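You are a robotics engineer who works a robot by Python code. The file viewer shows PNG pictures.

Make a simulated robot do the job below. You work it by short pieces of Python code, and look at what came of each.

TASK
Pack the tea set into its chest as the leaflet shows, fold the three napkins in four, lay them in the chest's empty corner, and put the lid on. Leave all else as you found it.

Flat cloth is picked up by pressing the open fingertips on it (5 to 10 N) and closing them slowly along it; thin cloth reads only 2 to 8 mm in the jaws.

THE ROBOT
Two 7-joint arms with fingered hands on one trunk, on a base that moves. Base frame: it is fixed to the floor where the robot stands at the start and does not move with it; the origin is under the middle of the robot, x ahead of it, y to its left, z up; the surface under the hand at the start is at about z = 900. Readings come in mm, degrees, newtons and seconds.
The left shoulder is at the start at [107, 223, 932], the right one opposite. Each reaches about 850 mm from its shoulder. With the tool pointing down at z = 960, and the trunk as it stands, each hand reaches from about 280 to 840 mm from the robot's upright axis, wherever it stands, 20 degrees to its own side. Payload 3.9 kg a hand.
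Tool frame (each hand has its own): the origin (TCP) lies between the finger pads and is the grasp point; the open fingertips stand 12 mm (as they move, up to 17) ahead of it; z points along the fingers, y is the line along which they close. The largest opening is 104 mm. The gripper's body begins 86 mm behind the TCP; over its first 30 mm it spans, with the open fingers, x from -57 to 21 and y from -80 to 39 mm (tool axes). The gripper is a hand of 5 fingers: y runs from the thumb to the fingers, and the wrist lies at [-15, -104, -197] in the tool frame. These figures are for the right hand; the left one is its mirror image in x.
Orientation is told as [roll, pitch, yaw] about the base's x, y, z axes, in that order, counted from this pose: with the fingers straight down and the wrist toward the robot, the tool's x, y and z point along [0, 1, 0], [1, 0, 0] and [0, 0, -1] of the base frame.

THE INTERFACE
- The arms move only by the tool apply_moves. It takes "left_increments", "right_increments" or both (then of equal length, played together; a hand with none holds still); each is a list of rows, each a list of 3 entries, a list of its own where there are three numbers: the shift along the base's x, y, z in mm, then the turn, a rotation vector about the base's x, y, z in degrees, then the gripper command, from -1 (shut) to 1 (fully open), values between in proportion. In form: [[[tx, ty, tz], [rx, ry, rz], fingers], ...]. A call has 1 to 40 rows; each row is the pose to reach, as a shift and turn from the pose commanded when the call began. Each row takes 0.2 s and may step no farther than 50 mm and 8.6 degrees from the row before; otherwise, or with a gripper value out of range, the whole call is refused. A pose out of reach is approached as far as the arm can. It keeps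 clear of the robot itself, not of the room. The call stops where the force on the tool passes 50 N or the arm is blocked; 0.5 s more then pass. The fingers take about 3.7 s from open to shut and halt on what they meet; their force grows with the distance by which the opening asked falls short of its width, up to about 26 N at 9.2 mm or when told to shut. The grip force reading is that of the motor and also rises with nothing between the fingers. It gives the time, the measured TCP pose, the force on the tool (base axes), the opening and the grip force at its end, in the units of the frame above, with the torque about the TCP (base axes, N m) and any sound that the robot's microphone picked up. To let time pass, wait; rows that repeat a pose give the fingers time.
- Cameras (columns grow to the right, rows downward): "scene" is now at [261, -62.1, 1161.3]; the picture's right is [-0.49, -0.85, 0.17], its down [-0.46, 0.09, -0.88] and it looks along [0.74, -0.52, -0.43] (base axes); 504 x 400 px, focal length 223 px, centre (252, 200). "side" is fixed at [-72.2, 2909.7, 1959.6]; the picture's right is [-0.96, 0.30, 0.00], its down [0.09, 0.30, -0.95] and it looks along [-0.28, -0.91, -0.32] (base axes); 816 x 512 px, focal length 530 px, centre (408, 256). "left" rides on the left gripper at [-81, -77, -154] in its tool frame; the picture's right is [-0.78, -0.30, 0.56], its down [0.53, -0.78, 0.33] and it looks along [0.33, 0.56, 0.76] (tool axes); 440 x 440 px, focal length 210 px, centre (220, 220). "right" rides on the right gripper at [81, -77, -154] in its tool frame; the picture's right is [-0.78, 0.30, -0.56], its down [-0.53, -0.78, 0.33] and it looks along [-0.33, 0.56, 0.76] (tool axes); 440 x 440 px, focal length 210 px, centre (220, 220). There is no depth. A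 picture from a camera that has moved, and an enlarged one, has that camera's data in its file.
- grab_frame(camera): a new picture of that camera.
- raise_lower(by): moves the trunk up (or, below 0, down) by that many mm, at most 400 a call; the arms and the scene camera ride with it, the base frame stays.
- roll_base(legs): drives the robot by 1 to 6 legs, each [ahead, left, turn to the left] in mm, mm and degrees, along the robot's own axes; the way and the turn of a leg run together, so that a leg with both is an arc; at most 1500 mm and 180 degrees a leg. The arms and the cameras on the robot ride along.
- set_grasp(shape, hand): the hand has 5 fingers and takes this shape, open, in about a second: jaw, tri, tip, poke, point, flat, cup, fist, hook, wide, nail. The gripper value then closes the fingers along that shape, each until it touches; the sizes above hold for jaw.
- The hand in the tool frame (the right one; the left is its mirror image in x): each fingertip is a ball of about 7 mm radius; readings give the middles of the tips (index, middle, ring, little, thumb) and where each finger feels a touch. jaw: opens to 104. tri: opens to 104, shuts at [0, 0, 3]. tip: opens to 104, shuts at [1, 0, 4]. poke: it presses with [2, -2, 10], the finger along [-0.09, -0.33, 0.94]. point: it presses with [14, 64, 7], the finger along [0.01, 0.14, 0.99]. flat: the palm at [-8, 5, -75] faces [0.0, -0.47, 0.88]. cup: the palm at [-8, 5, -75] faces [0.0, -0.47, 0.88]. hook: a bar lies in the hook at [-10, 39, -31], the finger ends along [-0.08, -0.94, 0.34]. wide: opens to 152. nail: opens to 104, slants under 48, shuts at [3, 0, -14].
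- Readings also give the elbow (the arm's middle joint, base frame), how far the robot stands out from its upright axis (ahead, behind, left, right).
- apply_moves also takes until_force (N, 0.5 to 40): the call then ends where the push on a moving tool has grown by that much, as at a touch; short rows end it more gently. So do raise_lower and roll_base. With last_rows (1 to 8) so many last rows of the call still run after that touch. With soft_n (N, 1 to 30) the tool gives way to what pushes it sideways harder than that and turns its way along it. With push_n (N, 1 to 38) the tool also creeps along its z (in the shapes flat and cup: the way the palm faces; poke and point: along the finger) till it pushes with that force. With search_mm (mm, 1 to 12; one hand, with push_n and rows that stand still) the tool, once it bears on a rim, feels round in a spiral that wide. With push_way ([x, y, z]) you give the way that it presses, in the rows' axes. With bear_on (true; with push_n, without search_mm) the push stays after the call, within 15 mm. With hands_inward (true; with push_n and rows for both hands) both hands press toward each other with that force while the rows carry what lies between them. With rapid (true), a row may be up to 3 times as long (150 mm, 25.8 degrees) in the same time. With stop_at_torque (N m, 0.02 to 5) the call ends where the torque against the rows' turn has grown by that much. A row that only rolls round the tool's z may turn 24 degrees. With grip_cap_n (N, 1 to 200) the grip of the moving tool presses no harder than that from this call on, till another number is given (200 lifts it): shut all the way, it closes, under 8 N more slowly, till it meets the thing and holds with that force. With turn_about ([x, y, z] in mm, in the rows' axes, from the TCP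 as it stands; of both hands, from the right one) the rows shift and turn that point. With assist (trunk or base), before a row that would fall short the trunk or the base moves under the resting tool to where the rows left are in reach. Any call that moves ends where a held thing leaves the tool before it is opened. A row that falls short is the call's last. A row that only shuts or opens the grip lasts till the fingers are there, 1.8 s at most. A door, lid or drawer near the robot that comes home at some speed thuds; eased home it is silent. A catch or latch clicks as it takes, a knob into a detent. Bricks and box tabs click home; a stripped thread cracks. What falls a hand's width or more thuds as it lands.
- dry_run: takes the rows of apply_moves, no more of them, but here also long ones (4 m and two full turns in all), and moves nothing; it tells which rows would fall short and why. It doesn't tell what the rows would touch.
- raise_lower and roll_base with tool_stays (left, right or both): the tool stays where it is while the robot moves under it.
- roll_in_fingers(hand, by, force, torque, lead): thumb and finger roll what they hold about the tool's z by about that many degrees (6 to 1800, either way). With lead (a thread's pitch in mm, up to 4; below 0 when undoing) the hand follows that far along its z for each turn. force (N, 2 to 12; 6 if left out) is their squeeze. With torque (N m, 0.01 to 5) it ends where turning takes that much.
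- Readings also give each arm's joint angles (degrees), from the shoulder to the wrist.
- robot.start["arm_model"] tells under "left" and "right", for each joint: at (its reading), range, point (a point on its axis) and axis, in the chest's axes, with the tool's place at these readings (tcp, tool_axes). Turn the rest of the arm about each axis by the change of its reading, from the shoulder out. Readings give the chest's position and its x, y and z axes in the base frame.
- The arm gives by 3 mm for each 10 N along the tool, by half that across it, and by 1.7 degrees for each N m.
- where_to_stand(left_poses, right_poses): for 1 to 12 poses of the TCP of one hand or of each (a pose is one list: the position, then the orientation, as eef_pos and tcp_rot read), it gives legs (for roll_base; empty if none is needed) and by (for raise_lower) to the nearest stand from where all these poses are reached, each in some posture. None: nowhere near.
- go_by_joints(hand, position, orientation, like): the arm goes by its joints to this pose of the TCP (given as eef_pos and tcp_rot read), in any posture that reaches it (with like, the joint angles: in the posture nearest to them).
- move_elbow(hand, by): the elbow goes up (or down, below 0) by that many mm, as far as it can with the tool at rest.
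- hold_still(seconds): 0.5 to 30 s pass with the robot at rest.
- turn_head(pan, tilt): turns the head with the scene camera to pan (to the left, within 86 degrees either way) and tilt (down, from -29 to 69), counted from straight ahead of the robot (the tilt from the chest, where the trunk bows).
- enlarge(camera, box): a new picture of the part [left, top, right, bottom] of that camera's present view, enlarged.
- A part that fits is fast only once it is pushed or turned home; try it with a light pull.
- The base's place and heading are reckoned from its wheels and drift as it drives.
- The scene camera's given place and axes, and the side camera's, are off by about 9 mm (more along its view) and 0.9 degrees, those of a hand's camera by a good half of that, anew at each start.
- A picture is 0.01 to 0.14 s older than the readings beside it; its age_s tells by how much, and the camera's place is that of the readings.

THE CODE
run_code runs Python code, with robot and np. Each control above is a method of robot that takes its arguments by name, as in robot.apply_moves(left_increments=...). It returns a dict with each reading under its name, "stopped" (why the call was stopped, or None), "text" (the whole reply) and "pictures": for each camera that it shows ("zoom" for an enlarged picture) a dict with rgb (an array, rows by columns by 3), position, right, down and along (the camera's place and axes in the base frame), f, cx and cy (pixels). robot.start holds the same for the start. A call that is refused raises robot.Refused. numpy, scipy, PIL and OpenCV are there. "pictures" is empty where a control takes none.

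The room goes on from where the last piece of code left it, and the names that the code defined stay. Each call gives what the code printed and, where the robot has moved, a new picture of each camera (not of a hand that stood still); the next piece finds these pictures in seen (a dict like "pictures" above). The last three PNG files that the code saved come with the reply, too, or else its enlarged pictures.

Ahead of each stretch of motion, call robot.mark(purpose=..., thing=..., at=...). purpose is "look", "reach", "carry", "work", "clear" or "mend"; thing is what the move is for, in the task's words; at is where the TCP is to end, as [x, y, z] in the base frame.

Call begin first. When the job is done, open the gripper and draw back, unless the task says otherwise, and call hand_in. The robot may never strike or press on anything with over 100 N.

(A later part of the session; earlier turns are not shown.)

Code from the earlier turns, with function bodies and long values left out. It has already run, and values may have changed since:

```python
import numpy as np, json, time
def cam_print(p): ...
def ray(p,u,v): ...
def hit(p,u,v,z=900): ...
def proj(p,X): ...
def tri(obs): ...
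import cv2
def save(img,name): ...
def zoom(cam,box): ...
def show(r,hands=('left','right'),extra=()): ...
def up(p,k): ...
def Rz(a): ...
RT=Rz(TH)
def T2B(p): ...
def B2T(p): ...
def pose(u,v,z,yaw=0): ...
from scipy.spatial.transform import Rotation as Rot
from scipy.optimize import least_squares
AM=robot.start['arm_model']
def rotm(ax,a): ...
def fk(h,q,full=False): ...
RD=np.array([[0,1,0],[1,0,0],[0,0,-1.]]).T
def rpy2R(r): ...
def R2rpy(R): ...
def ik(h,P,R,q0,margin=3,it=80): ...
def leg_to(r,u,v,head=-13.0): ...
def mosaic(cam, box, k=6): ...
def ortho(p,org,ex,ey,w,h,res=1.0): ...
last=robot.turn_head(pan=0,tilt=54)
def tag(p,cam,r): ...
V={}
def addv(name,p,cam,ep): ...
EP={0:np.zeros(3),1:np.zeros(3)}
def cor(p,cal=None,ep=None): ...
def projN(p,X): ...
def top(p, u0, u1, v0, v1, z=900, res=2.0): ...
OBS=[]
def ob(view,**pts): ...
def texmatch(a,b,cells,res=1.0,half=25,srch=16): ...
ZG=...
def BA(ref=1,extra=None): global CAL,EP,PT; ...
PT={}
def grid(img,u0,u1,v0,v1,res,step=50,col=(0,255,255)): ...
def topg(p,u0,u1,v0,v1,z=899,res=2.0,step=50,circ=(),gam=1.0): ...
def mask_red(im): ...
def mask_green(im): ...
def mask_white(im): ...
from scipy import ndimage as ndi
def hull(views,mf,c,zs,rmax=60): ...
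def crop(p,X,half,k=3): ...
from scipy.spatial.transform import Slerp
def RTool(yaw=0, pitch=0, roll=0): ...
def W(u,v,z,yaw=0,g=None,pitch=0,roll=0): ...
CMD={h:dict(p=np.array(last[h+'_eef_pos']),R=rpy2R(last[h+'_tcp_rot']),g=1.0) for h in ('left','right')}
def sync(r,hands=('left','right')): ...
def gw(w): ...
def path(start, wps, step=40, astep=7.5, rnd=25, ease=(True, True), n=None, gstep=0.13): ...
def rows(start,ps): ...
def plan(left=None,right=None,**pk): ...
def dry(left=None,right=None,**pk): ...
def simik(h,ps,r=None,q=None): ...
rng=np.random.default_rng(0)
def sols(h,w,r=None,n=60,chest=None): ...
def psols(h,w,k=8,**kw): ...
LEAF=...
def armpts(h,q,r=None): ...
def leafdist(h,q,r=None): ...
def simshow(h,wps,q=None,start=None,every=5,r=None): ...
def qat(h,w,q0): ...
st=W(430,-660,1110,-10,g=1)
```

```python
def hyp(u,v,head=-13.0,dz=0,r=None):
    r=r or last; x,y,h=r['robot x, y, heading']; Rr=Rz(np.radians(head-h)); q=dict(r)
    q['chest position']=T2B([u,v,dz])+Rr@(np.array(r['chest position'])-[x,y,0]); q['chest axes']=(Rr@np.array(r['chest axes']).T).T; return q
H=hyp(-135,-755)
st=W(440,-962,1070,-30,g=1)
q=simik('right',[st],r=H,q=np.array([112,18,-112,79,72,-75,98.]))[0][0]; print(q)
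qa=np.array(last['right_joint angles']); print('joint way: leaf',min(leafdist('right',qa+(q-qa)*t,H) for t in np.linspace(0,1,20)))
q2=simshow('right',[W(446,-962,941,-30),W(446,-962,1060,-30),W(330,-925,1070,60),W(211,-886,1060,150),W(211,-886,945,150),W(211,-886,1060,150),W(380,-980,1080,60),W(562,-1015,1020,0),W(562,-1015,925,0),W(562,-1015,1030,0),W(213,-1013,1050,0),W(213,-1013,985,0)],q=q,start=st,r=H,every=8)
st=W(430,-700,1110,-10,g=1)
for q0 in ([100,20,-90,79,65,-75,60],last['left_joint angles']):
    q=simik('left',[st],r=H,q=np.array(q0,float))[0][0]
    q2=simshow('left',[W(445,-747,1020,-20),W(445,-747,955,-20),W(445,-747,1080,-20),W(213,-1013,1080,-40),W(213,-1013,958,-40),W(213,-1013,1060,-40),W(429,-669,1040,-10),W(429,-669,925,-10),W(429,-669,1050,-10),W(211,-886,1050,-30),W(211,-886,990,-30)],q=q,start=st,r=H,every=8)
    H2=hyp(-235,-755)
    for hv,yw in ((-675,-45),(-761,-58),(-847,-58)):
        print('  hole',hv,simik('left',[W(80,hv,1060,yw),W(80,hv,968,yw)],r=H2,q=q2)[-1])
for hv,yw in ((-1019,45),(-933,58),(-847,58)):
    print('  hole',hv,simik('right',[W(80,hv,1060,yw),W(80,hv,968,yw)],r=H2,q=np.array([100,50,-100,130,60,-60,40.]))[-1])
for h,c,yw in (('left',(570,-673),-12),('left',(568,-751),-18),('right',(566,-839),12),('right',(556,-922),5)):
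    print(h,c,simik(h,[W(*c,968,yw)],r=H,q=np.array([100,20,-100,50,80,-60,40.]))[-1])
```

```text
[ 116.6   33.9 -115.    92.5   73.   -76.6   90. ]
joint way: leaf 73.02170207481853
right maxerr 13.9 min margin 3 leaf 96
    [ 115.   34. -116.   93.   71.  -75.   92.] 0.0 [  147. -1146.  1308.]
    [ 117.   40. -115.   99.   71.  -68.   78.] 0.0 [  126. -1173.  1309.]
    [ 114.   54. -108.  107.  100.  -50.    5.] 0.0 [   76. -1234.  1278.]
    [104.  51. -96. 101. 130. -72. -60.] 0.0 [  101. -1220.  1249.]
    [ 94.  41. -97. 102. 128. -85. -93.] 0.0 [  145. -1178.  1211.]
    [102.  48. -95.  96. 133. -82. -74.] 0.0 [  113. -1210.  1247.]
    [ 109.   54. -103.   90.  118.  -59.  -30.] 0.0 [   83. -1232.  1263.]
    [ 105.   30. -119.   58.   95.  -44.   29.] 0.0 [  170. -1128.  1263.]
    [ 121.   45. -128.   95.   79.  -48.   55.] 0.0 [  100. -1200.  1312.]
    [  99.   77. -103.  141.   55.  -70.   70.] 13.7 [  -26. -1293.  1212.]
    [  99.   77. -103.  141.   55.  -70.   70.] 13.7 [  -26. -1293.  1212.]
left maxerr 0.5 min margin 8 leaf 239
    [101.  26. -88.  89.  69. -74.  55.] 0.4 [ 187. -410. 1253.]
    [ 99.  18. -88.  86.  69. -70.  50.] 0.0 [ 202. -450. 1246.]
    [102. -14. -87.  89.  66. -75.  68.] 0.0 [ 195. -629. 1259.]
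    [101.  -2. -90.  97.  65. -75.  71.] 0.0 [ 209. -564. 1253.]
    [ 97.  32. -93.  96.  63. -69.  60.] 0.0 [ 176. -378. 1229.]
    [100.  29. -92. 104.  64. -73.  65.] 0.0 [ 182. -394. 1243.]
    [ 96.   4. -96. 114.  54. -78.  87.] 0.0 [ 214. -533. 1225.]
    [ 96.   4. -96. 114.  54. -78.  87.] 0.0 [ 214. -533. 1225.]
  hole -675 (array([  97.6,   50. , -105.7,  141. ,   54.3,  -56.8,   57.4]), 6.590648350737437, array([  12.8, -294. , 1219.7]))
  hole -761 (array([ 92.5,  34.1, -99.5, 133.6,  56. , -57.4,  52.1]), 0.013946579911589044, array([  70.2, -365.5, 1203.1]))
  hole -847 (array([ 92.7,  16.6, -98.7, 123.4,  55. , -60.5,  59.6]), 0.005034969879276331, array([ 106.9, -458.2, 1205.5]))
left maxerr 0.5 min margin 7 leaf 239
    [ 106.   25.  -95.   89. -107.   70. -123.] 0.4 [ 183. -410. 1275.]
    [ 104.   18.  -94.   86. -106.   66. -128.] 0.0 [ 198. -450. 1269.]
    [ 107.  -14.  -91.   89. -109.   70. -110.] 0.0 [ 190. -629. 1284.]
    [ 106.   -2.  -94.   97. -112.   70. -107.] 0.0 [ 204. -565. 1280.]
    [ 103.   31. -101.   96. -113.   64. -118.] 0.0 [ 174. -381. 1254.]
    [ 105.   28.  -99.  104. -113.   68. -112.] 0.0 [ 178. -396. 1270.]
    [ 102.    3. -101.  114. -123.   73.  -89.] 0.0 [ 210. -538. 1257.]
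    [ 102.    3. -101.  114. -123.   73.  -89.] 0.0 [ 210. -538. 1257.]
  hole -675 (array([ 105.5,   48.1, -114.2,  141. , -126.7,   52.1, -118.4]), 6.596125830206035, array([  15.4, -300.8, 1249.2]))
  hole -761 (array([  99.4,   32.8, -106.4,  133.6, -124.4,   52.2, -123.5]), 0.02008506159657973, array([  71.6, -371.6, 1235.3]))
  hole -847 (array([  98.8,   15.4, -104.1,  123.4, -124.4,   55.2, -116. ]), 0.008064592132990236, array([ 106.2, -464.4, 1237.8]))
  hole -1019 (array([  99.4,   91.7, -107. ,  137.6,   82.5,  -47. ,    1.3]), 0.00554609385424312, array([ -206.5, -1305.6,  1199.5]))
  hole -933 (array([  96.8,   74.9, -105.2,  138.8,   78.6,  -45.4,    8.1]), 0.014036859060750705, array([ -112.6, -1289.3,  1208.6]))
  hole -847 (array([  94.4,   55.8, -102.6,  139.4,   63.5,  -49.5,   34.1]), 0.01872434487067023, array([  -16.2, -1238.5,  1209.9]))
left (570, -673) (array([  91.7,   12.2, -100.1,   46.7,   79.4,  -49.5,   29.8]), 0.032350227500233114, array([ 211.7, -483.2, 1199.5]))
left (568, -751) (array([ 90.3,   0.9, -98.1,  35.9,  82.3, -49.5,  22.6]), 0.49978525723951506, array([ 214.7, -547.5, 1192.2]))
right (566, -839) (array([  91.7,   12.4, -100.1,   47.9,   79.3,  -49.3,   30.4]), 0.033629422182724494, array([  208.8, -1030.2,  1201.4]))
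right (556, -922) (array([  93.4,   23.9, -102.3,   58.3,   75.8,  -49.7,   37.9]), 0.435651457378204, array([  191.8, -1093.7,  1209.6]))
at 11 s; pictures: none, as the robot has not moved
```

```python
def mark(purpose,thing,w): 
    p=w['p'] if isinstance(w,dict) else w
    robot.mark(purpose=purpose,thing=thing,at=[round(float(x),1) for x in p])
def tp(r,h): 
    R=RT.T@rpy2R(r[h+'_tcp_rot']); return B2T(r[h+'_eef_pos']),R2rpy(R)
def st(r,hands=('left','right'),tips=False):
    print('t',r['time'],'stopped',r['stopped'])
    for h in hands:
        p,a=tp(r,h); print(' ',h,'T',p,a,'F',RT.T@np.array(r[h+'_ft_force']),'Tq',r[h+'_ft_torque'],'w',r[h+'_width'],'g',r[h+'_grip_force'],'elb',np.round(B2T(r[h+'_elbow'])),'J',np.round(r[h+'_joint angles']))
        if tips: print('    tips',r[h+'_fingertips'])
    for k in r:
        if k not in robot.start: print('  ',k,':',r[k])
def run(ps,**kw):
    global last
    N=len(next(iter(ps.values())))
    for i in range(0,N,40):
        ch={h:p[i:i+40] for h,p in ps.items()}
        last=robot.apply_moves(**{h+'_increments':rows(CMD[h],p) for h,p in ch.items()},**kw)
        for h,p in ch.items(): CMD[h]=dict(p=p[-1]['p'].copy(),R=p[-1]['R'].copy(),g=p[-1]['g'])
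        short=[h for h in ch if np.linalg.norm(np.array(last[h+'_eef_pos'])-CMD[h]['p'])>4]
        if last['stopped'] or short or 'push_n' in kw:
            if last['stopped'] or short: print('!! ended off the aim',last['stopped'],{h:np.round(B2T(last[h+'_eef_pos'])-B2T(CMD[h]['p']),1) for h in ch})
            if last['stopped'] or 'push_n' in kw or short: sync(last,ch.keys())
            if last['stopped'] or short: break
    return last
def go(left=None,right=None,pk={},**kw): return run(plan(left,right,**pk),**kw)
EPN=1
def drive(u,v,head=-13.0,**kw):
    global last,EPN
    last=robot.roll_base(legs=[leg_to(last,u,v,head)],**kw); sync(last); EPN+=1; EP[EPN]=EP[EPN-1].copy()
    print('base',B2T(list(last['robot x, y, heading'][:2])+[0]),last['robot x, y, heading'][2],last['stopped']); return last
mark('reach','teapot',T2B([185,-1125,1357]))
drive(-135,-738)
last=robot.set_grasp(shape='tri',hand='left'); last=robot.set_grasp(shape='tri',hand='right'); st(last,tips=True)
sync(last)
wl=W(425,-610,1110,-10,g=gw(84)); dry(left=[wl]); mark('reach','green caddy',wl)
go(left=[wl]); st(last,tips=True); print(last['text'])
```

```text
base [-136.3 -738.     0. ] -13.3 None
t 15.2 stopped None
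  left T [ 387.6 -772.4 1369.3] [ 0.   0.  -0.2] F [ 0.   0.  -0.1] Tq [-0.01, 0.0, 0.0] w 102.1 g 0.0 elb [ 134. -539. 1414.] J [ 131.   -0.  -84.   49.  -91.   96. -131.]
    tips [[-8.5, 58.2, 3.2], [9.4, 58.6, 4.0], [25.1, -6.3, -54.9], [37.8, -9.3, -61.2], [1.1, -60.0, 2.5]]
  right T [  188.6 -1126.3  1356.9] [ 0.3  0.  -0.1] F [-0.   0.1 -0.1] Tq [-0.01, -0.01, 0.0] w 102.2 g 0.0 elb [ -153. -1229.  1390.] J [ 17. 124.  25.  98. 121. -86.  21.]
    tips [[8.7, 57.9, 3.4], [-9.7, 59.0, 4.5], [-25.3, -7.0, -52.4], [-35.8, -8.5, -53.7], [-0.5, -59.2, 1.3]]
9 rows: every row is in reach
left fingertips at the last pose, as now bent (base frame): [[708.0, -618.0, 1107.0], [716.0, -603.0, 1106.0], [661.0, -562.0, 1165.0], [664.0, -551.0, 1171.0], [603.0, -565.0, 1108.0]]
t 18.2 stopped None
  left T [ 425.2 -608.5 1110.8] [  0.    0.  -10.1] F [-0.   0.1  0. ] Tq [-0.02, 0.0, -0.01] w 82.9 g 0.1 elb [ 146. -332. 1272.] J [ 106.   38.  -92.   95. -105.   71. -130.]
    tips [[-9.2, 49.0, 3.9], [9.3, 48.7, 3.7], [25.1, -6.3, -54.9], [36.7, -8.1, -62.4], [0.1, -50.4, 3.5]]
  right T [  188.9 -1126.2  1356.9] [ 0.2  0.  -0.1] F [ 0.1  0.1 -0.2] Tq [-0.02, -0.01, 0.0] w 102.2 g 0.0 elb [ -153. -1230.  1389.] J [ 17. 124.  25.  98. 121. -86.  21.]
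    tips [[8.7, 57.9, 3.4], [-9.7, 59.0, 4.5], [-24.4, -6.5, -55.8], [-37.8, -7.8, -61.7], [-0.4, -60.0, 2.1]]
   left joints allow a turn about the tool's z of : [30.0, -130.0]
time: 18.2
left_eef_pos: [658.4, -588.5, 1110.8]
left_tcp_rot: [0.0, 0.0, -23.1]
left_ft_force: [0.0, 0.1, 0.0]
left_ft_torque: [-0.02, 0.0, -0.01]
left_width: 82.9
left_grip_force: 0.1
left_shape: tri
left_fingertips: [[-9.2, 49.0, 3.9], [9.3, 48.7, 3.7], [25.1, -6.3, -54.9], [36.7, -8.1, -62.4], [0.1, -50.4, 3.5]]
left_joint angles: [106.3, 37.9, -92.1, 94.6, -105.3, 71.3, -129.6]
left_elbow: [449.0, -256.0, 1272.0]
right_eef_pos: [311.7, -1039.8, 1356.9]
right_tcp_rot: [0.2, 0.0, -13.1]
right_ft_force: [0.1, 0.1, -0.2]
right_ft_torque: [-0.02, -0.01, 0.0]
right_width: 102.2
right_grip_force: 0.0
right_shape: tri
right_fingertips: [[8.7, 57.9, 3.4], [-9.7, 59.0, 4.5], [-24.4, -6.5, -55.8], [-37.8, -7.8, -61.7], [-0.4, -60.0, 2.1]]
right_joint angles: [17.1, 123.7, 25.3, 98.0, 121.2, -86.1, 20.6]
right_elbow: [-45.0, -1064.0, 1389.0]
left joints allow a turn about the tool's z of: [30.0, -130.0]
trunk travel left (down, up): [-317.0, 75.0]
robot x, y, heading: [82.1, -588.7, -13.3]
stands out: [630.0, 360.0, 480.0, 570.0]
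chest position: [62.0, -585.8, 1202.4]
chest axes: [[0.9731, -0.2292, -0.022], [0.2292, 0.9734, 0.0009], [0.0212, -0.0059, 0.9998]]
head pan, tilt: [-0.1, 54.0]
at 18 s; pictures: scene, right, left, side
```

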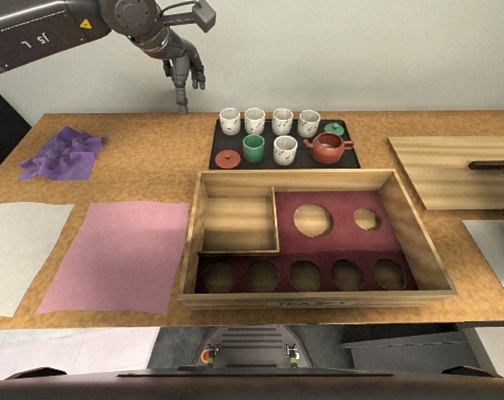

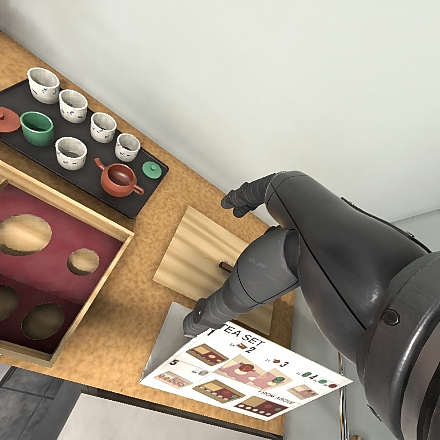

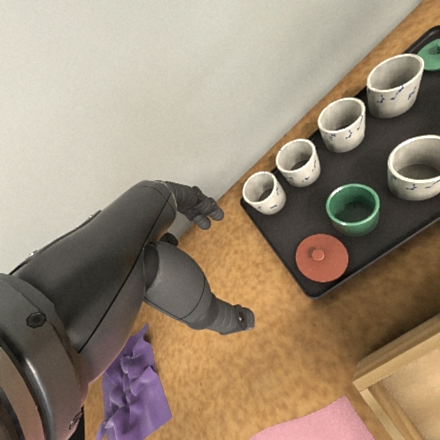

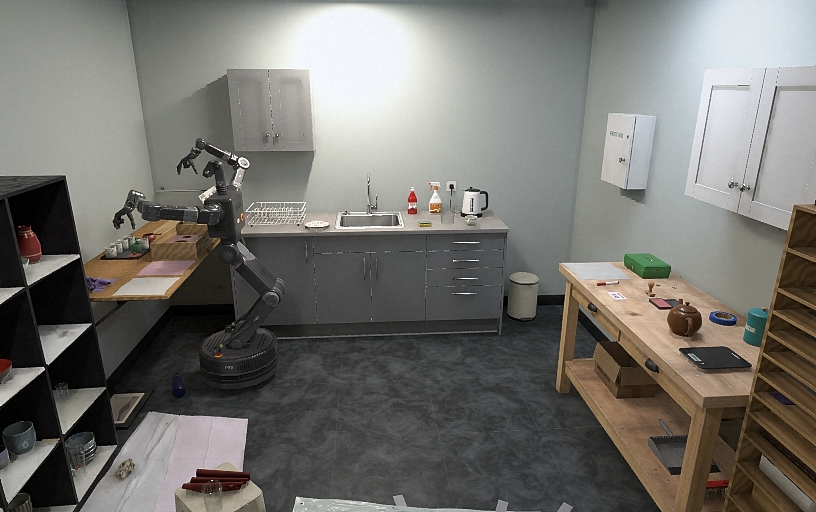

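```python
def snap(name,cam,box=None,k=4):
    if box is None: box=[0,0,504,400] if cam=='scene' else [0,0,440,440]
    return addv(name,mosaic(cam,[int(b) for b in box],k),cam,EPN)
def sample(p,X,img=None):
    uv=projN(p,X.reshape(-1,3))-.5; img=p['rgb'] if img is None else img
    ok=(uv[:,0]>0)&(uv[:,1]>0)&(uv[:,0]<img.shape[1]-1)&(uv[:,1]<img.shape[0]-1)
    s=cv2.remap(img,uv[:,0].astype(np.float32).reshape(X.shape[:-1]),uv[:,1].astype(np.float32).reshape(X.shape[:-1]),cv2.INTER_LINEAR)
    return s.astype(np.float32),ok.reshape(X.shape[:-1])
def ringfit(p,c,z,radii,srch=5,angs=None):
    # c in table frame; returns centre that gives the strongest colour edges at the radii
    res=4; h=max(radii)+srch+4; im=top(p,c[0]-h,c[0]+h,c[1]-h,c[1]+h,z,res).astype(np.float32); im=cv2.GaussianBlur(np.log(im+12),(0,0),1.6)
    gx=cv2.Sobel(im,cv2.CV_32F,1,0)/8; gy=cv2.Sobel(im,cv2.CV_32F,0,1)/8
    a=np.radians(np.arange(0,360,4) if angs is None else angs); du,dv=np.cos(a),np.sin(a)
    def score(cu,cv_):
        s=0
        for r_ in radii:
            x=((h-(cv_[:,None]+r_*dv))*res-.5).astype(np.float32); y=((h-(cu[:,None]+r_*du))*res-.5).astype(np.float32)
            g=cv2.remap(gx,x,y,cv2.INTER_LINEAR)*dv[None,:,None]+cv2.remap(gy,x,y,cv2.INTER_LINEAR)*du[None,:,None]
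            s=s+np.sqrt(np.linalg.norm(g,axis=2)+1e-4).mean(1)
        return s
    b=np.zeros(2)
    for rg,stp in ((srch,.5),(.6,.1)):
        gu,gv=[x.ravel() for x in np.meshgrid(np.arange(-rg,rg+.01,stp),np.arange(-rg,rg+.01,stp))]
        s=score(b[0]+gu,b[1]+gv); i=s.argmax(); b=b+[gu[i],gv[i]]
    return np.array(c[:2])+b,float(s[i])
def holefit(p,c,R,z=927.8,th=4.0,srch=5,angs=None):
    # seen wood = top circle ∩ bottom circle
    a=np.radians(np.arange(0,360,4) if angs is None else angs); rr=np.arange(R-srch-8,R+srch+1,.25)
    X=np.array([[T2B([c[0]+r_*np.cos(t),c[1]+r_*np.sin(t),z]) for r_ in rr] for t in a]); s,ok=sample(p,X)
    f=ndi.gaussian_filter1d((s[...,1]+3)/(s[...,0]+3),2,axis=1); E=[]
    for i in range(len(a)):
        if not ok[i].all() or f[i,:8].mean()<0.6 or f[i,-4:].mean()>0.6: continue
        mid=(f[i,:8].mean()+f[i,-4:].mean())/2; j=np.where(f[i]>mid)[0][-1]; E.append(X[i,j])
    if len(E)<20: return None
    E=np.array(E); o=p['position']; E2=o+(E-o)*((z-th-o[2])/(z-o[2])); E=np.array([B2T(x)[:2] for x in E]); E2=np.array([B2T(x)[:2] for x in E2])
    s=least_squares(lambda x:np.r_[np.maximum(np.linalg.norm(E-x[:2],axis=1),np.linalg.norm(E2-x[:2],axis=1))-x[2],(x[2]-R)*1.0],[c[0],c[1],R],loss='cauchy',f_scale=.4)
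    return s.x,len(E),float(np.median(np.abs(s.fun)))
snap('S5','scene',[150,95,470,325],5); snap('L5','left',[215,20,440,440],4); snap('R5','right',[0,40,280,400],4)
RAD={'c1':(28.3,32),'c2':(28.3,32),'c3':(28.3,32),'c4':(28.3,32),'c5':(28.3,32),'cad':(26,29.5),'pot':(33.3,)}
for v in ('MS4','ML4','MR4','S5','L5','R5'):
    p=cor(V[v]); print(v)
    for n in RAD:
        c=B2T(PT[n]); x,sc=ringfit(p,c,c[2],RAD[n],srch=6); print('  ',n,x-c[:2],round(sc,2),end=';')
    print()
    for n,R_ in (('hp',46.3),('hc',31.3)):
        c=B2T(PT[n]); print('  ',n,holefit(p,c,R_),end=';')
    print()
    for i in range(5): print('   h',i+1,holefit(p,(79+.8*i,-675-86*i),33.8,angs=np.arange(-130,131,3)),end=';')
    print()
save(V['S5']['rgb'],'a.png'); save(V['L5']['rgb'],'b.png'); save(V['R5']['rgb'],'c.png')
```

```text
MS4
   c1 [1.8 0.9] 0.62;   c2 [1.6 0. ] 0.63;   c3 [1.6 0. ] 0.62;   c4 [ 1.2 -0.3] 0.64;   c5 [1.5 0.2] 0.81;   cad [1.5 0.5] 0.64;   pot [-0.8  0.5] 0.39;
   hp (array([ 212.9, -885.7,   47.1]), 90, 0.31353499200565693);   hc (array([  214.1, -1013.9,    32.2]), 90, 0.30314060169271784);
   h 1 (array([  80.6, -673.7,   34. ]), 87, 0.1328216319671256);   h 2 (array([  81.4, -760.2,   33.8]), 87, 0.17228849271141655);   h 3 (array([  82.4, -846.9,   33.6]), 87, 0.1278246092027544);   h 4 (array([  83.1, -933.3,   33.7]), 87, 0.13278290115524527);   h 5 (array([   83.6, -1019.7,    34. ]), 87, 0.1363902449475738);
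ML4
   c1 [1.  1.2] 0.76;   c2 [1.3 0.5] 0.8;   c3 [1.4 0.4] 0.83;   c4 [1.5 0.1] 0.86;   c5 [1.6 0.6] 0.93;   cad [0.8 0.7] 0.83;   pot [-0.3  0.5] 0.42;
   hp (array([ 212. , -885.3,   47.1]), 90, 0.1559231192153092);   hc (array([  213.5, -1013.9,    31.9]), 59, 0.12825723614738038);
   h 1 None;   h 2 None;   h 3 None;   h 4 (array([  81.7, -932.8,   33.8]), 28, 0.0890557721476668);   h 5 None;
MR4
   c1 [0.5 0.1] 0.35;   c2 [ 0.7 -0.4] 0.87;   c3 [ 0.9 -0.2] 0.88;   c4 [ 0.7 -0.4] 0.91;   c5 [ 1.2 -0.2] 1.01;   cad [ 1.2 -0.3] 0.22;   pot [ 0.  -0.9] 0.48;
   hp None;   hc (array([  214.5, -1013.5,    32. ]), 90, 0.1602632831303623);
   h 1 None;   h 2 None;   h 3 None;   h 4 None;   h 5 None;
S5
   c1 [1.3 0.7] 0.61;   c2 [1.1 0. ] 0.63;   c3 [1.1 0. ] 0.65;   c4 [ 0.7 -0.2] 0.69;   c5 [1.1 0.3] 0.84;   cad [1.  0.3] 0.69;   pot [-1.1  1. ] 0.39;
   hp (array([ 212.5, -885.6,   47. ]), 90, 0.3222650520380981);   hc (array([  212.7, -1012. ,    30.4]), 89, 0.410360362662999);
   h 1 (array([  80.5, -674. ,   33.7]), 87, 0.20879478751297498);   h 2 (array([  81.4, -760.7,   33.7]), 87, 0.11384716197922629);   h 3 (array([  81.8, -847.2,   33.8]), 87, 0.1604510876168952);   h 4 (array([  82.4, -933.3,   33.8]), 87, 0.19744820588904233);   h 5 (array([   83. , -1019.6,    34.1]), 87, 0.20346675179417062);
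L5
   c1 [1.4 0.6] 0.83;   c2 [ 1.5 -0.3] 0.83;   c3 [ 1.6 -0.4] 0.86;   c4 [ 1.6 -0.8] 0.84;   c5 [1.7 0. ] 0.67;   cad [ 0.6 -0.3] 0.74;   pot [-6.6 -6.6] 0.01;
   hp None;   hc None;
   h 1 None;   h 2 None;   h 3 None;   h 4 None;   h 5 None;
R5
   c1 [0.8 0.4] 0.81;   c2 [ 0.9 -0.2] 0.88;   c3 [1.1 0. ] 0.86;   c4 [ 1.  -0.2] 0.86;   c5 [1.4 0.1] 0.97;   cad [0.8 0.2] 0.85;   pot [-0.2 -0.1] 0.47;
   hp (array([ 213. , -885.2,   47.1]), 65, 0.14984348170807849);   hc (array([  214.7, -1013.8,    31.9]), 90, 0.1267394948317957);
   h 1 None;   h 2 None;   h 3 None;   h 4 (array([  83. , -933.2,   33.1]), 45, 0.13197916773405183);   h 5 (array([   83.5, -1019. ,    33.5]), 87, 0.13579742499948821);
at 18 s; pictures: a.png, b.png, c.png
```

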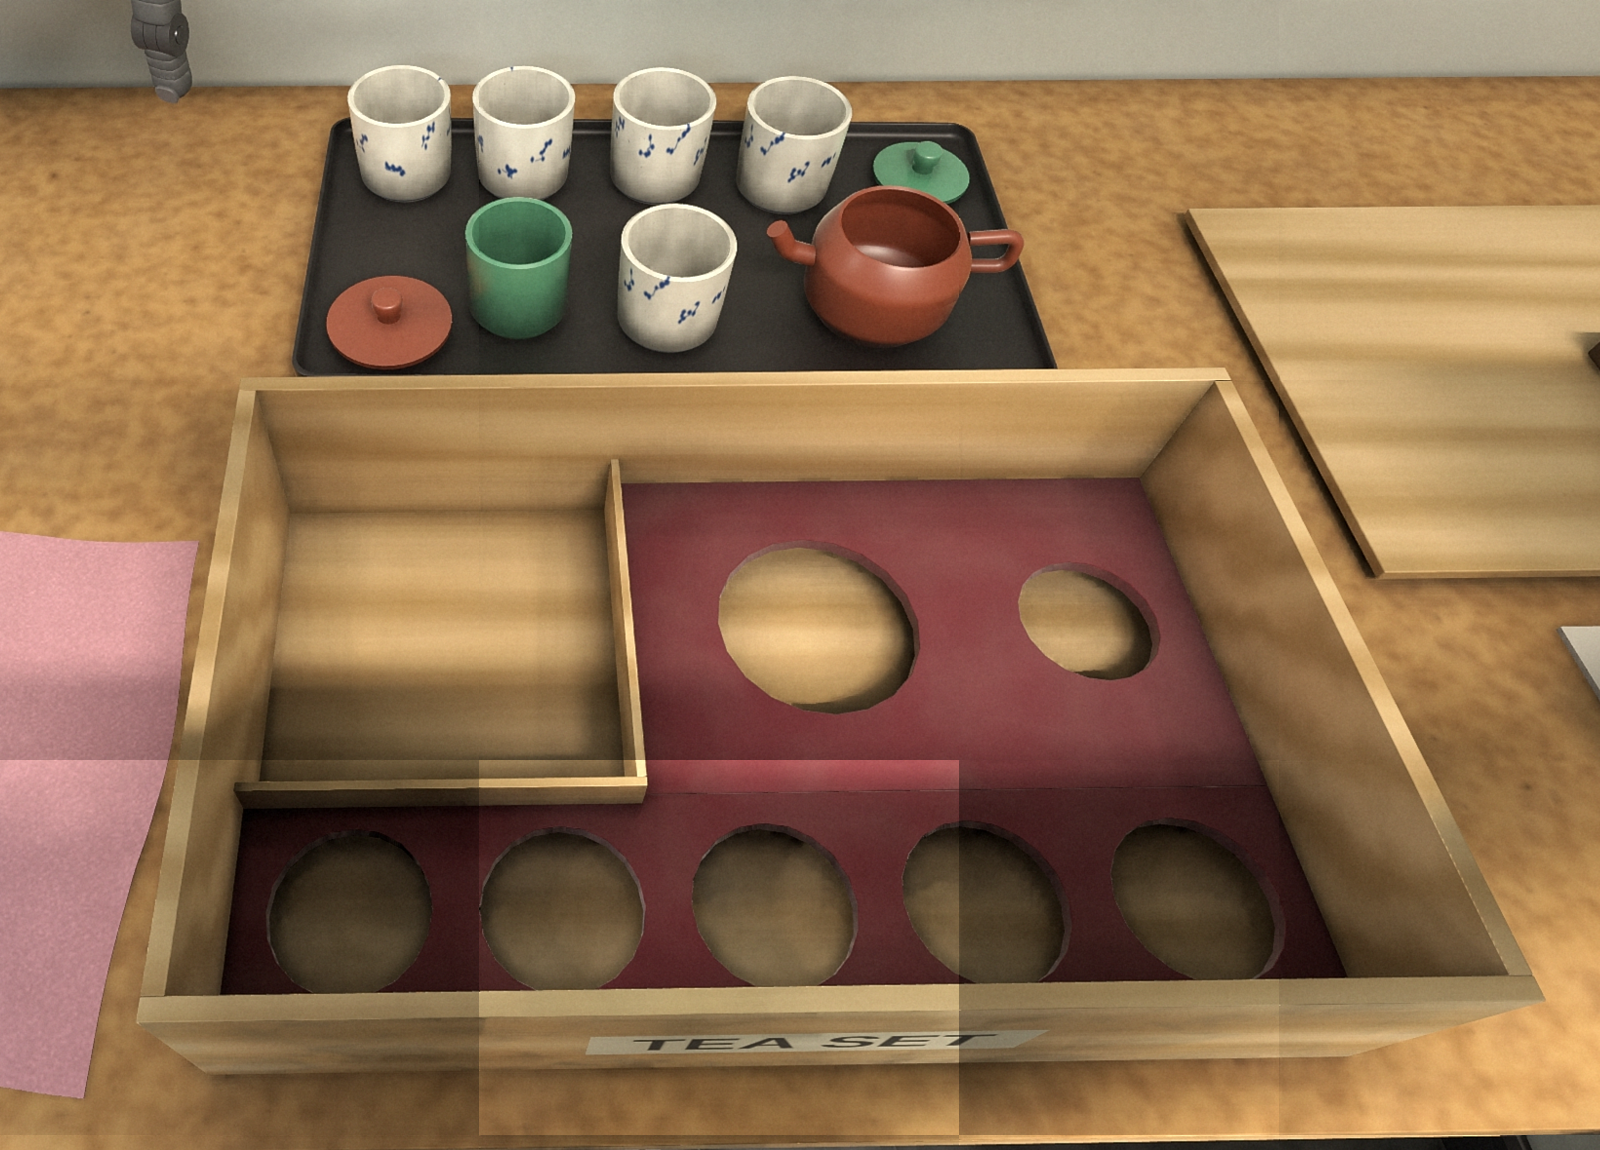

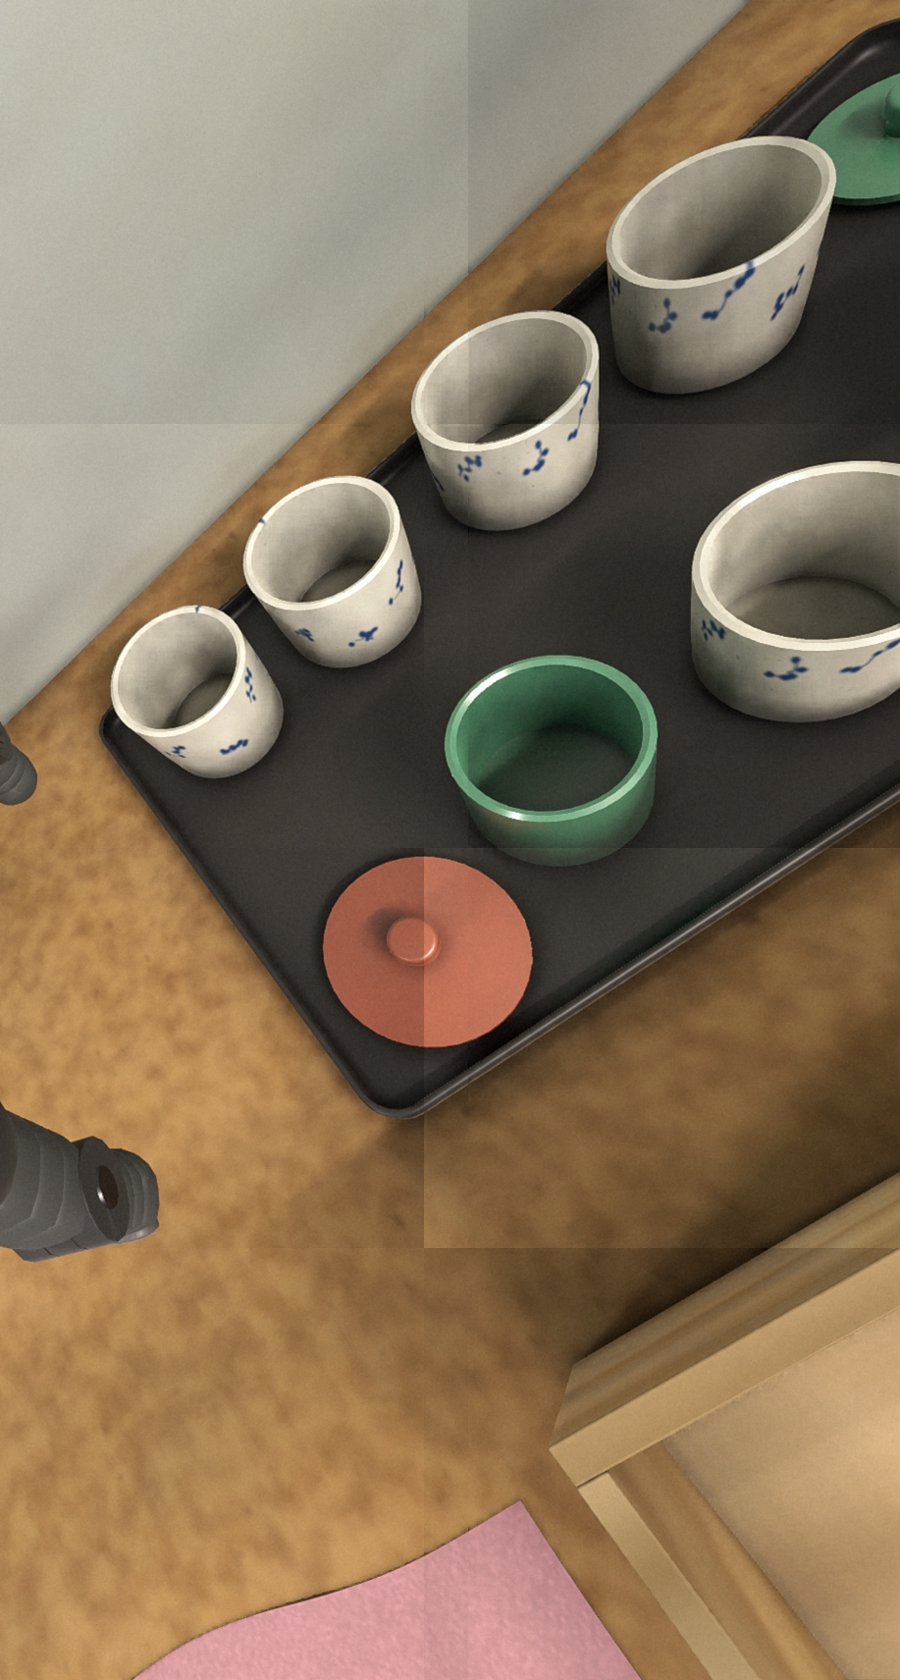

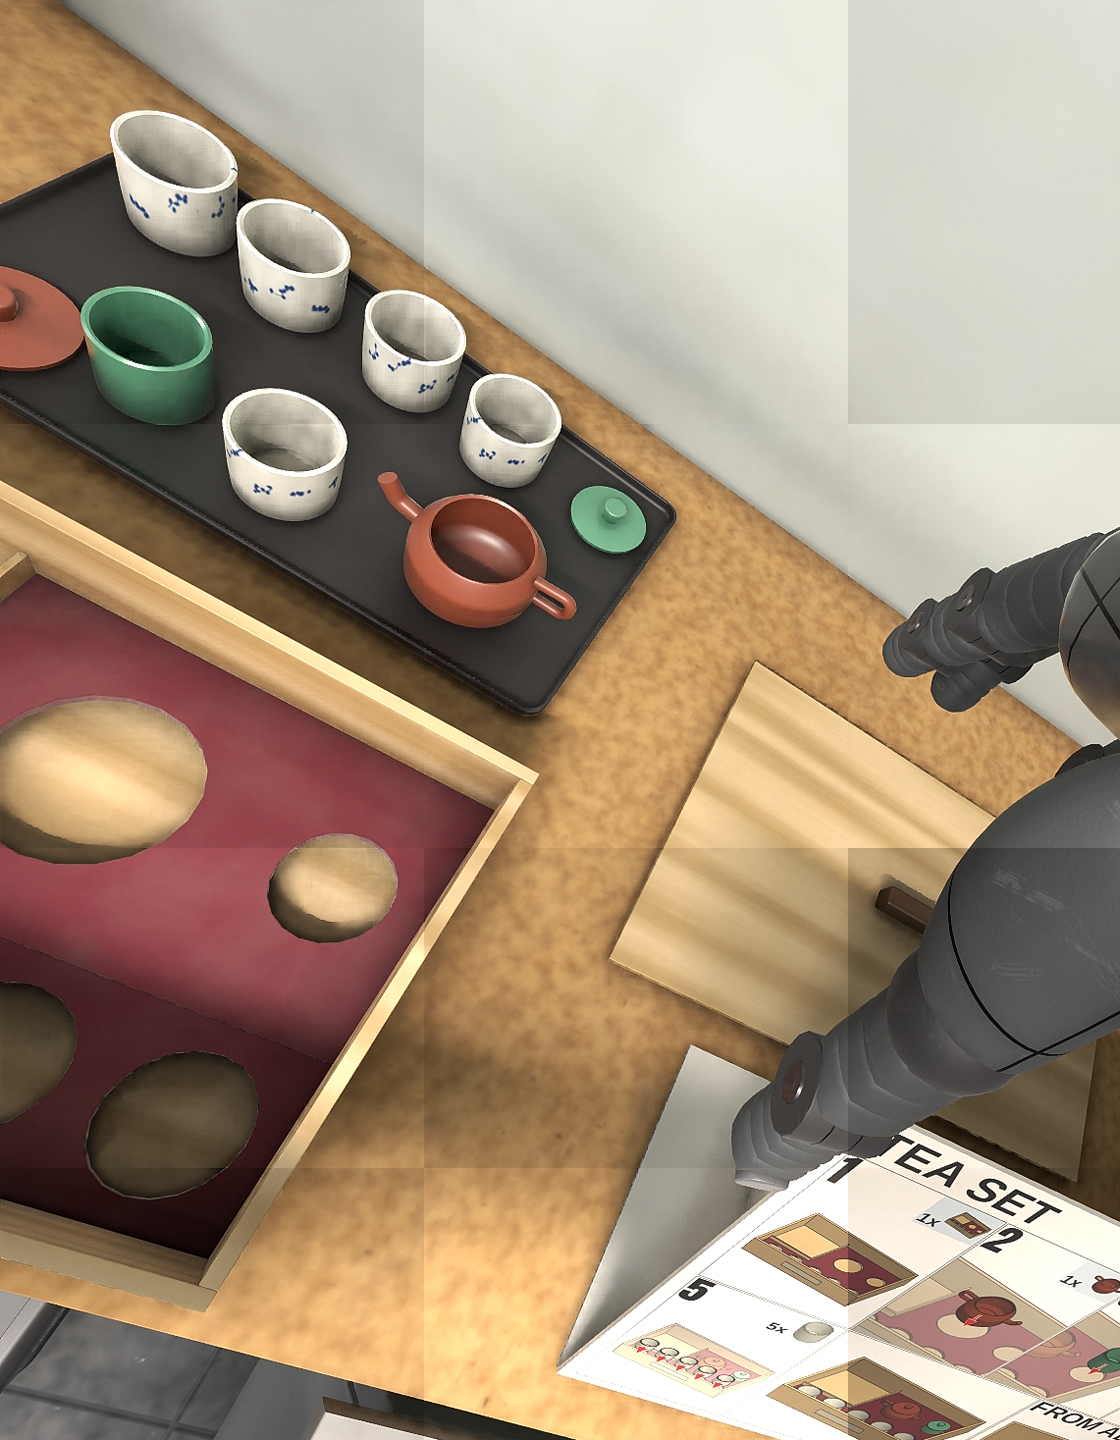

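```python
def pose6(w): return dict(position=[float(x) for x in w['p']],orientation=[float(x) for x in R2rpy(w['R'])])
w=W(432,-955,1120,-30,g=1)
q=simik('right',[w],q=np.array([122,28,-117,90,78,-76,90.]))[0]; print(q)
qa=np.array(last['right_joint angles']); print('joint way: leaf',min(leafdist('right',qa+(q[0]-qa)*t) for t in np.linspace(0,1,40)))
for t in np.linspace(0,1,6): print('     ',[np.round(x) for x in armpts('right',qa+(q[0]-qa)*t)[1:5]])
simshow('right',[W(446,-962,941,-30),W(446,-962,1060,-30),W(330,-925,1070,60),W(211,-886,1060,150),W(211,-886,945,150),W(211,-886,1060,150),W(380,-980,1080,60),W(562,-1015,1020,10),W(562,-1015,925,10),W(562,-1015,1030,10),W(213,-1013,1050,45),W(213,-1013,985,45)],q=q[0],start=w,every=8)
if min(leafdist('right',qa+(q[0]-qa)*t) for t in np.linspace(0,1,40))>110:
    mark('reach','teapot',w)
    last=robot.go_by_joints(hand='right',like=[float(x) for x in q[0]],**pose6(w)); sync(last,['right']); st(last)
```

```text
(array([ 124.6,   34.7, -117.7,   92.2,   79.6,  -77.1,   85.7]), 0.02678048248633788, array([  122.3, -1130.3,  1348.9]))
joint way: leaf 90.76909499866046
      [array([ -151., -1225.,  1391.]), array([   87., -1135.,  1556.]), array([  191., -1121.,  1359.]), array([  114., -1039.,  1513.])]
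      [array([ -155., -1273.,  1287.]), array([   98., -1263.,  1453.]), array([  209., -1206.,  1267.]), array([  156., -1171.,  1447.])]
      [array([  -91., -1285.,  1208.]), array([  180., -1271.,  1345.]), array([  275., -1175.,  1167.]), array([  246., -1185.,  1354.])]
      [array([    9., -1261.,  1193.]), array([  279., -1170.,  1297.]), array([  347., -1068.,  1110.]), array([  342., -1081.,  1300.])]
      [array([   94., -1206.,  1248.]), array([  330., -1025.,  1301.]), array([ 392., -971., 1093.]), array([ 391., -937., 1280.])]
      [array([  122., -1130.,  1349.]), array([ 334., -916., 1317.]), array([ 432., -955., 1120.]), array([ 406., -846., 1274.])]
right maxerr 0.5 min margin 13 leaf 112
    [ 123.   35. -119.   93.   78.  -76.   87.] 0.0 [  126. -1131.  1341.]
    [ 120.   37. -121.   95.   74.  -68.   84.] 0.0 [  127. -1143.  1323.]
    [ 119.   55. -115.  107.   96.  -48.   15.] 0.0 [   66. -1216.  1292.]
    [ 108.   54. -101.  101.  130.  -67.  -56.] 0.0 [   82. -1214.  1259.]
    [101.  44. -98. 102. 134. -89. -93.] 0.0 [  131. -1171.  1243.]
    [105.  48. -98.  97. 136. -85. -82.] 0.0 [  110. -1191.  1255.]
    [ 111.   56. -105.   90.  125.  -62.  -43.] 0.0 [   74. -1218.  1265.]
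    [ 104.   32. -119.   54.  108.  -42.    7.] 0.0 [  165. -1118.  1259.]
    [ 118.   51. -124.   88.  100.  -41.   12.] 0.0 [   85. -1201.  1293.]
    [ 128.   88. -132.  131.   90.  -48.   -4.] 0.0 [  -87. -1285.  1211.]
    [ 128.   88. -132.  131.   90.  -48.   -4.] 0.0 [  -87. -1285.  1211.]
at 18 s; pictures: none, as the robot has not moved
```

```python
def handpts(h,q):
    r=last; Rc=np.array(r['chest axes']).T; pc=np.array(r['chest position']); P,Rt,pts,_=fk(h,q,True)
    loc=np.array([[0,-60,3],[0,60,3],[0,-70,-60],[0,40,-60],[-50,0,-90],[81,-77,-154],[0,-50,-120]]); 
    return np.array([B2T(Rc@(P+Rt@l)+pc) for l in loc])
def jway(qa,qb,h='right'):
    ts=np.linspace(0,1,40)
    return round(min(leafdist(h,qa+(qb-qa)*t) for t in ts)), round(min(np.linalg.norm(handpts(h,qa+(qb-qa)*t)[:,None]-LEAF[None],axis=2).min() for t in ts))
for tgt in (W(432,-955,1120,-30),W(420,-930,1180,-30),W(400,-900,1220,-30),W(420,-930,1180,0)):
    for q0 in ([122,28,-117,90,78,-76,90.],[135,20,-135,90,90,-70,90.]):
        q=simik('right',[tgt],q=np.array(q0))[0]; print(B2T(tgt['p']),np.round(q[0]),np.round(q[2]),jway(qa,q[0]))
for mid in (W(300,-1020,1330,-10),W(350,-980,1300,-15)):
    o=simik('right',path(CMD['right'],[dict(mid,g=1)])); qm=o[-1][0]; q=simik('right',[W(432,-955,1120,-30)],q=np.array([122,28,-117,90,78,-76,90.]))[0][0]
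    print(np.round(qm),o[-1][1],jway(qm,q))
```

```text
[ 432. -955. 1120.] [ 125.   35. -118.   92.   80.  -77.   86.] [  122. -1130.  1349.] (91, 84)
[ 432. -955. 1120.] [ 135.   28. -135.   92.   90.  -65.   87.] [  107. -1099.  1398.] (94, 88)
[ 420. -930. 1180.] [ 130.   31. -114.   90.   85.  -83.   83.] [  116. -1113.  1376.] (99, 92)
[ 420. -930. 1180.] [ 140.   25. -131.   90.   96.  -71.   83.] [   94. -1085.  1422.] (105, 97)
[ 400. -900. 1220.] [ 133.   28. -111.   89.   89.  -88.   84.] [  111. -1095.  1397.] (107, 99)
[ 400. -900. 1220.] [ 144.   22. -128.   89.  101.  -76.   83.] [   82. -1068.  1440.] (114, 104)
[ 420. -930. 1180.] [ 128.   40. -111.   92.   89.  -69.   52.] [   99. -1156.  1353.] (106, 98)
[ 420. -930. 1180.] [ 138.   36. -127.   92.   98.  -58.   52.] [   81. -1136.  1396.] (114, 107)
[ -4. 143.  31.  96. 122. -69.  41.] 0.0019753357171582867 (69, 50)
[-21. 144.  46.  92. 110. -73.  55.] 0.03380724372713589 (63, 43)
at 18 s; pictures: none, as the robot has not moved
```

```python
w=W(420,-935,1180,-20,g=1)
q=simik('right',[w],q=np.array([128,26,-122,90,82,-74,85.]))[0]; print(q,jway(qa,q[0]))
mark('reach','teapot',w)
last=robot.go_by_joints(hand='right',like=[float(x) for x in q[0]],**pose6(w)); sync(last,['right']); st(last)
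```

```text
(array([ 132.9,   33.8, -118.9,   91.6,   88.2,  -74.1,   73.8]), 0.15559955914835988, array([  100.7, -1126. ,  1383.6])) (104, 100)
t 23.4 stopped None
  left T [ 425.7 -607.4 1110.2] [ -0.1   0.1 -10.1] F [-0.1 -0.  -0.1] Tq [-0.01, -0.02, 0.0] w 82.9 g 0.1 elb [ 145. -331. 1275.] J [ 107.   38.  -93.   95. -105.   71. -129.]
  right T [ 420.2 -935.1 1179.5] [ -0.1   0.  -20. ] F [ 0.   0.  -0.3] Tq [-0.01, -0.02, -0.01] w 102.1 g 0.1 elb [  105. -1132.  1372.] J [ 130.   34. -115.   91.   86.  -77.   74.]
at 23 s; pictures: scene, right, side
```

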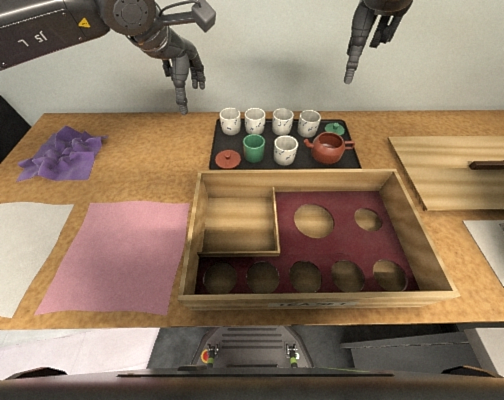

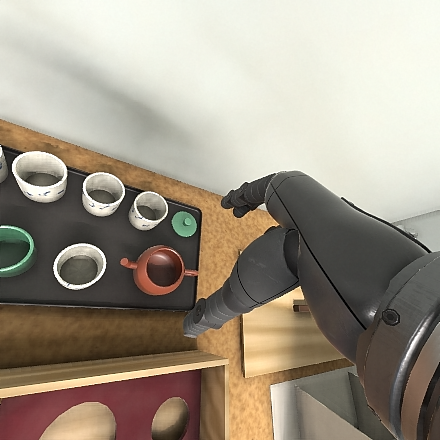

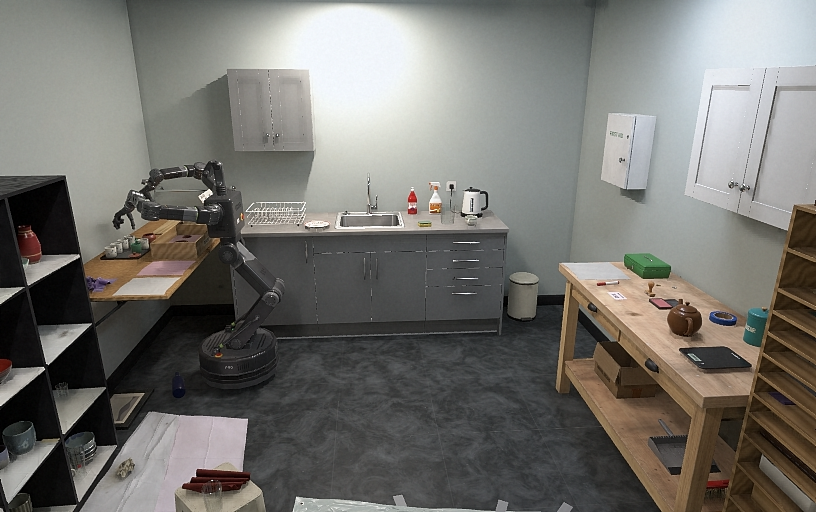

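```python
snap('R6','right',[0,140,280,440],4)
for i in range(5): PT['h%d'%(i+1)]=T2B([80.6+.75*i,-674-86.4*i,927.8])
HR={'hp':47.1,'hc':32.0,**{'h%d'%i:33.8 for i in range(1,6)}}
def auto(v,rings=(),holes=(),minsc=.55,srch=5):
    global OBS
    p=cor(V[v]); got=[]
    for n in rings:
        c=B2T(PT[n]); uv=proj(p,PT[n]); H_,W_=p['rgb'].shape[:2]
        if not(0<uv[0]<W_ and 0<uv[1]<H_): continue
        x,sc=ringfit(p,c,c[2],RAD[n],srch=srch)
        if sc>minsc*len(RAD[n])/2: got.append((n,np.r_[x,c[2]]))
    for n in holes:
        c=B2T(PT[n]); f=holefit(p,c,HR[n],z=c[2],srch=srch,angs=None if n in('hp','hc') else np.arange(-130,131,3))
        if f and f[1]>=55 and f[2]<.35 and abs(f[0][2]-HR[n])<.6: got.append((n,np.r_[f[0][:2],c[2]]))
    OBS=[o for o in OBS if not(o[0]==v and o[1] in [g[0] for g in got])]
    for n,x in got: OBS.append((v,n,*proj(p,T2B(x))))
    print(v,{n:np.round(x[:2]-B2T(PT[n])[:2],1).tolist() for n,x in got})
for v in ('MS4','ML4','MR4','S5','L5','R5','R6'): auto(v,RAD,HR)
OBS=[o for o in OBS if not(o[0] in('S2b','S2c','R2z') and (o[1] in RAD or o[1] in HR))]
ob('S5',FL=(241,378),FR=(1225,368),NR=(1545,1000),NL=(137,1023),FLi=(257,391),FRi=(1215,380),NRi=(1509,974),NLi=(164,996),DV=(646,785),NLb=(206,1075),NRb=(1351,1055),LFL=(1189,209),LNL=(1382,572),gk=(929,149),rk=(386,298),sp=(777,229))
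ob('L5',FL=(549,1449),FLi=(578,1488),rk=(411,941))
ob('R5',FR=(539,775),FRi=(517,779),NR=(208,1311),LFL=(756,660),LNL=(609,958),gk=(615,509),sp=(387,479))
ZG['ins']=list(HR)
s=BA(ref=2)
for n in PT: print(n,B2T(PT[n]),end='; ')
zs=addv('sd',mosaic('side',[105,160,185,235],6),'scene',2); save(cv2.resize(zs['rgb'],None,fx=2.5,fy=2.5,interpolation=cv2.INTER_CUBIC),'a.png')
save(V['R6']['rgb'],'b.png')
```

```text
MS4 {'c1': [1.8, 0.9], 'c2': [1.6, 0.0], 'c3': [1.6, 0.0], 'c4': [1.2, -0.3], 'c5': [1.5, 0.2], 'cad': [1.5, 0.5], 'pot': [-0.8, 0.5], 'hp': [2.2, 0.5], 'hc': [1.4, -0.4], 'h1': [-0.0, 0.4], 'h2': [0.1, 0.2], 'h3': [0.3, -0.0], 'h4': [0.3, -0.1], 'h5': [0.0, -0.1]}
ML4 {'c1': [1.0, 1.2], 'c2': [1.3, 0.5], 'c3': [1.4, 0.4], 'c4': [1.5, 0.1], 'c5': [1.6, 0.6], 'cad': [0.8, 0.7], 'pot': [-0.3, 0.5], 'hp': [1.3, 0.9], 'hc': [0.8, -0.3]}
MR4 {'c2': [0.7, -0.4], 'c3': [0.9, -0.2], 'c4': [0.7, -0.4], 'c5': [1.2, -0.2], 'pot': [0.0, -0.9], 'hc': [1.8, -0.0]}
S5 {'c1': [1.3, 0.7], 'c2': [1.1, 0.0], 'c3': [1.1, 0.0], 'c4': [0.7, -0.2], 'c5': [1.1, 0.3], 'cad': [1.0, 0.3], 'pot': [-1.1, 1.0], 'hp': [1.9, 0.5], 'h1': [-0.1, 0.0], 'h2': [-0.0, -0.3], 'h3': [-0.3, -0.4], 'h4': [-0.5, -0.1], 'h5': [-0.6, -0.0]}
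L5 {'c1': [1.4, 0.6], 'c2': [1.5, -0.3], 'c3': [1.6, -0.4], 'c4': [1.6, -0.8], 'c5': [1.7, 0.0], 'cad': [0.6, -0.3]}
R5 {'c1': [0.8, 0.4], 'c2': [0.9, -0.2], 'c3': [1.1, 0.0], 'c4': [1.0, -0.2], 'c5': [1.4, 0.1], 'cad': [0.8, 0.2], 'pot': [-0.2, -0.1], 'hp': [2.3, 1.0], 'hc': [1.9, -0.2], 'h5': [-0.1, 0.5]}
R6 {'c2': [0.3, -0.4], 'c3': [0.6, -0.1], 'c4': [0.6, -0.3], 'c5': [0.9, 0.0], 'cad': [0.4, -0.6], 'pot': [-0.2, 1.0], 'hc': [0.4, -1.0]}
rms 0.8539622576844531 zt 899.8866244024989 {'scene': [-2.14, -1.4, 6.01, -0.17, 0.02, -0.03], 'left': [-2.92, -1.31, -1.78, -0.4, -0.29, -0.25], 'right': [1.65, 5.67, -1.99, 0.29, -0.06, 0.23]} {2: [0.0, 0.0, 0.0], 1: [-0.07, 0.22, -0.0], 0: [-2.13, 2.02, 0.02]}
DV [ 125.1 -795.7  948.6]; FL [ 300.2 -616.4 1002.7]; FLi [ 292.7 -623.6 1002.5]; FR [  304.3 -1073.   1002.5]; FRi [  296.8 -1065.1  1002.5]; LFL [  525.7 -1178.7   911. ]; LNL [  249.6 -1180.7   910.9]; NL [  25.1 -619.2 1002.6]; NLb [  24.9 -618.8  900. ]; NLi [  32.7 -626.5 1002.5]; NR [   29.5 -1075.5  1002.4]; NRb [   29.3 -1075.6   899.9]; NRi [   36.9 -1067.   1002.5]; c1 [ 570.2 -672.6  966.1]; c2 [ 568.8 -750.6  966.1]; c3 [ 566.7 -838.6  966.1]; c4 [ 557.2 -921.5  966.1]; c5 [ 435.  -835.4  966.1]; cad [ 445.4 -746.5  964.1]; gk [  562.5 -1014.3   930. ]; h1 [  80.5 -674.   930.2]; h2 [  81.3 -760.3  930.2]; h3 [  82.  -846.5  930.2]; h4 [  82.6 -932.5  930.2]; h5 [   83.3 -1018.4   930.2]; hc [  213.9 -1013.2   930.2]; hp [ 212.4 -885.1  930.2]; pot [ 446.7 -961.3  964.9]; rk [ 429.1 -669.   929.7]; sp [ 448.1 -892.4  963.1];
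at 23 s; pictures: a.png, b.png
```

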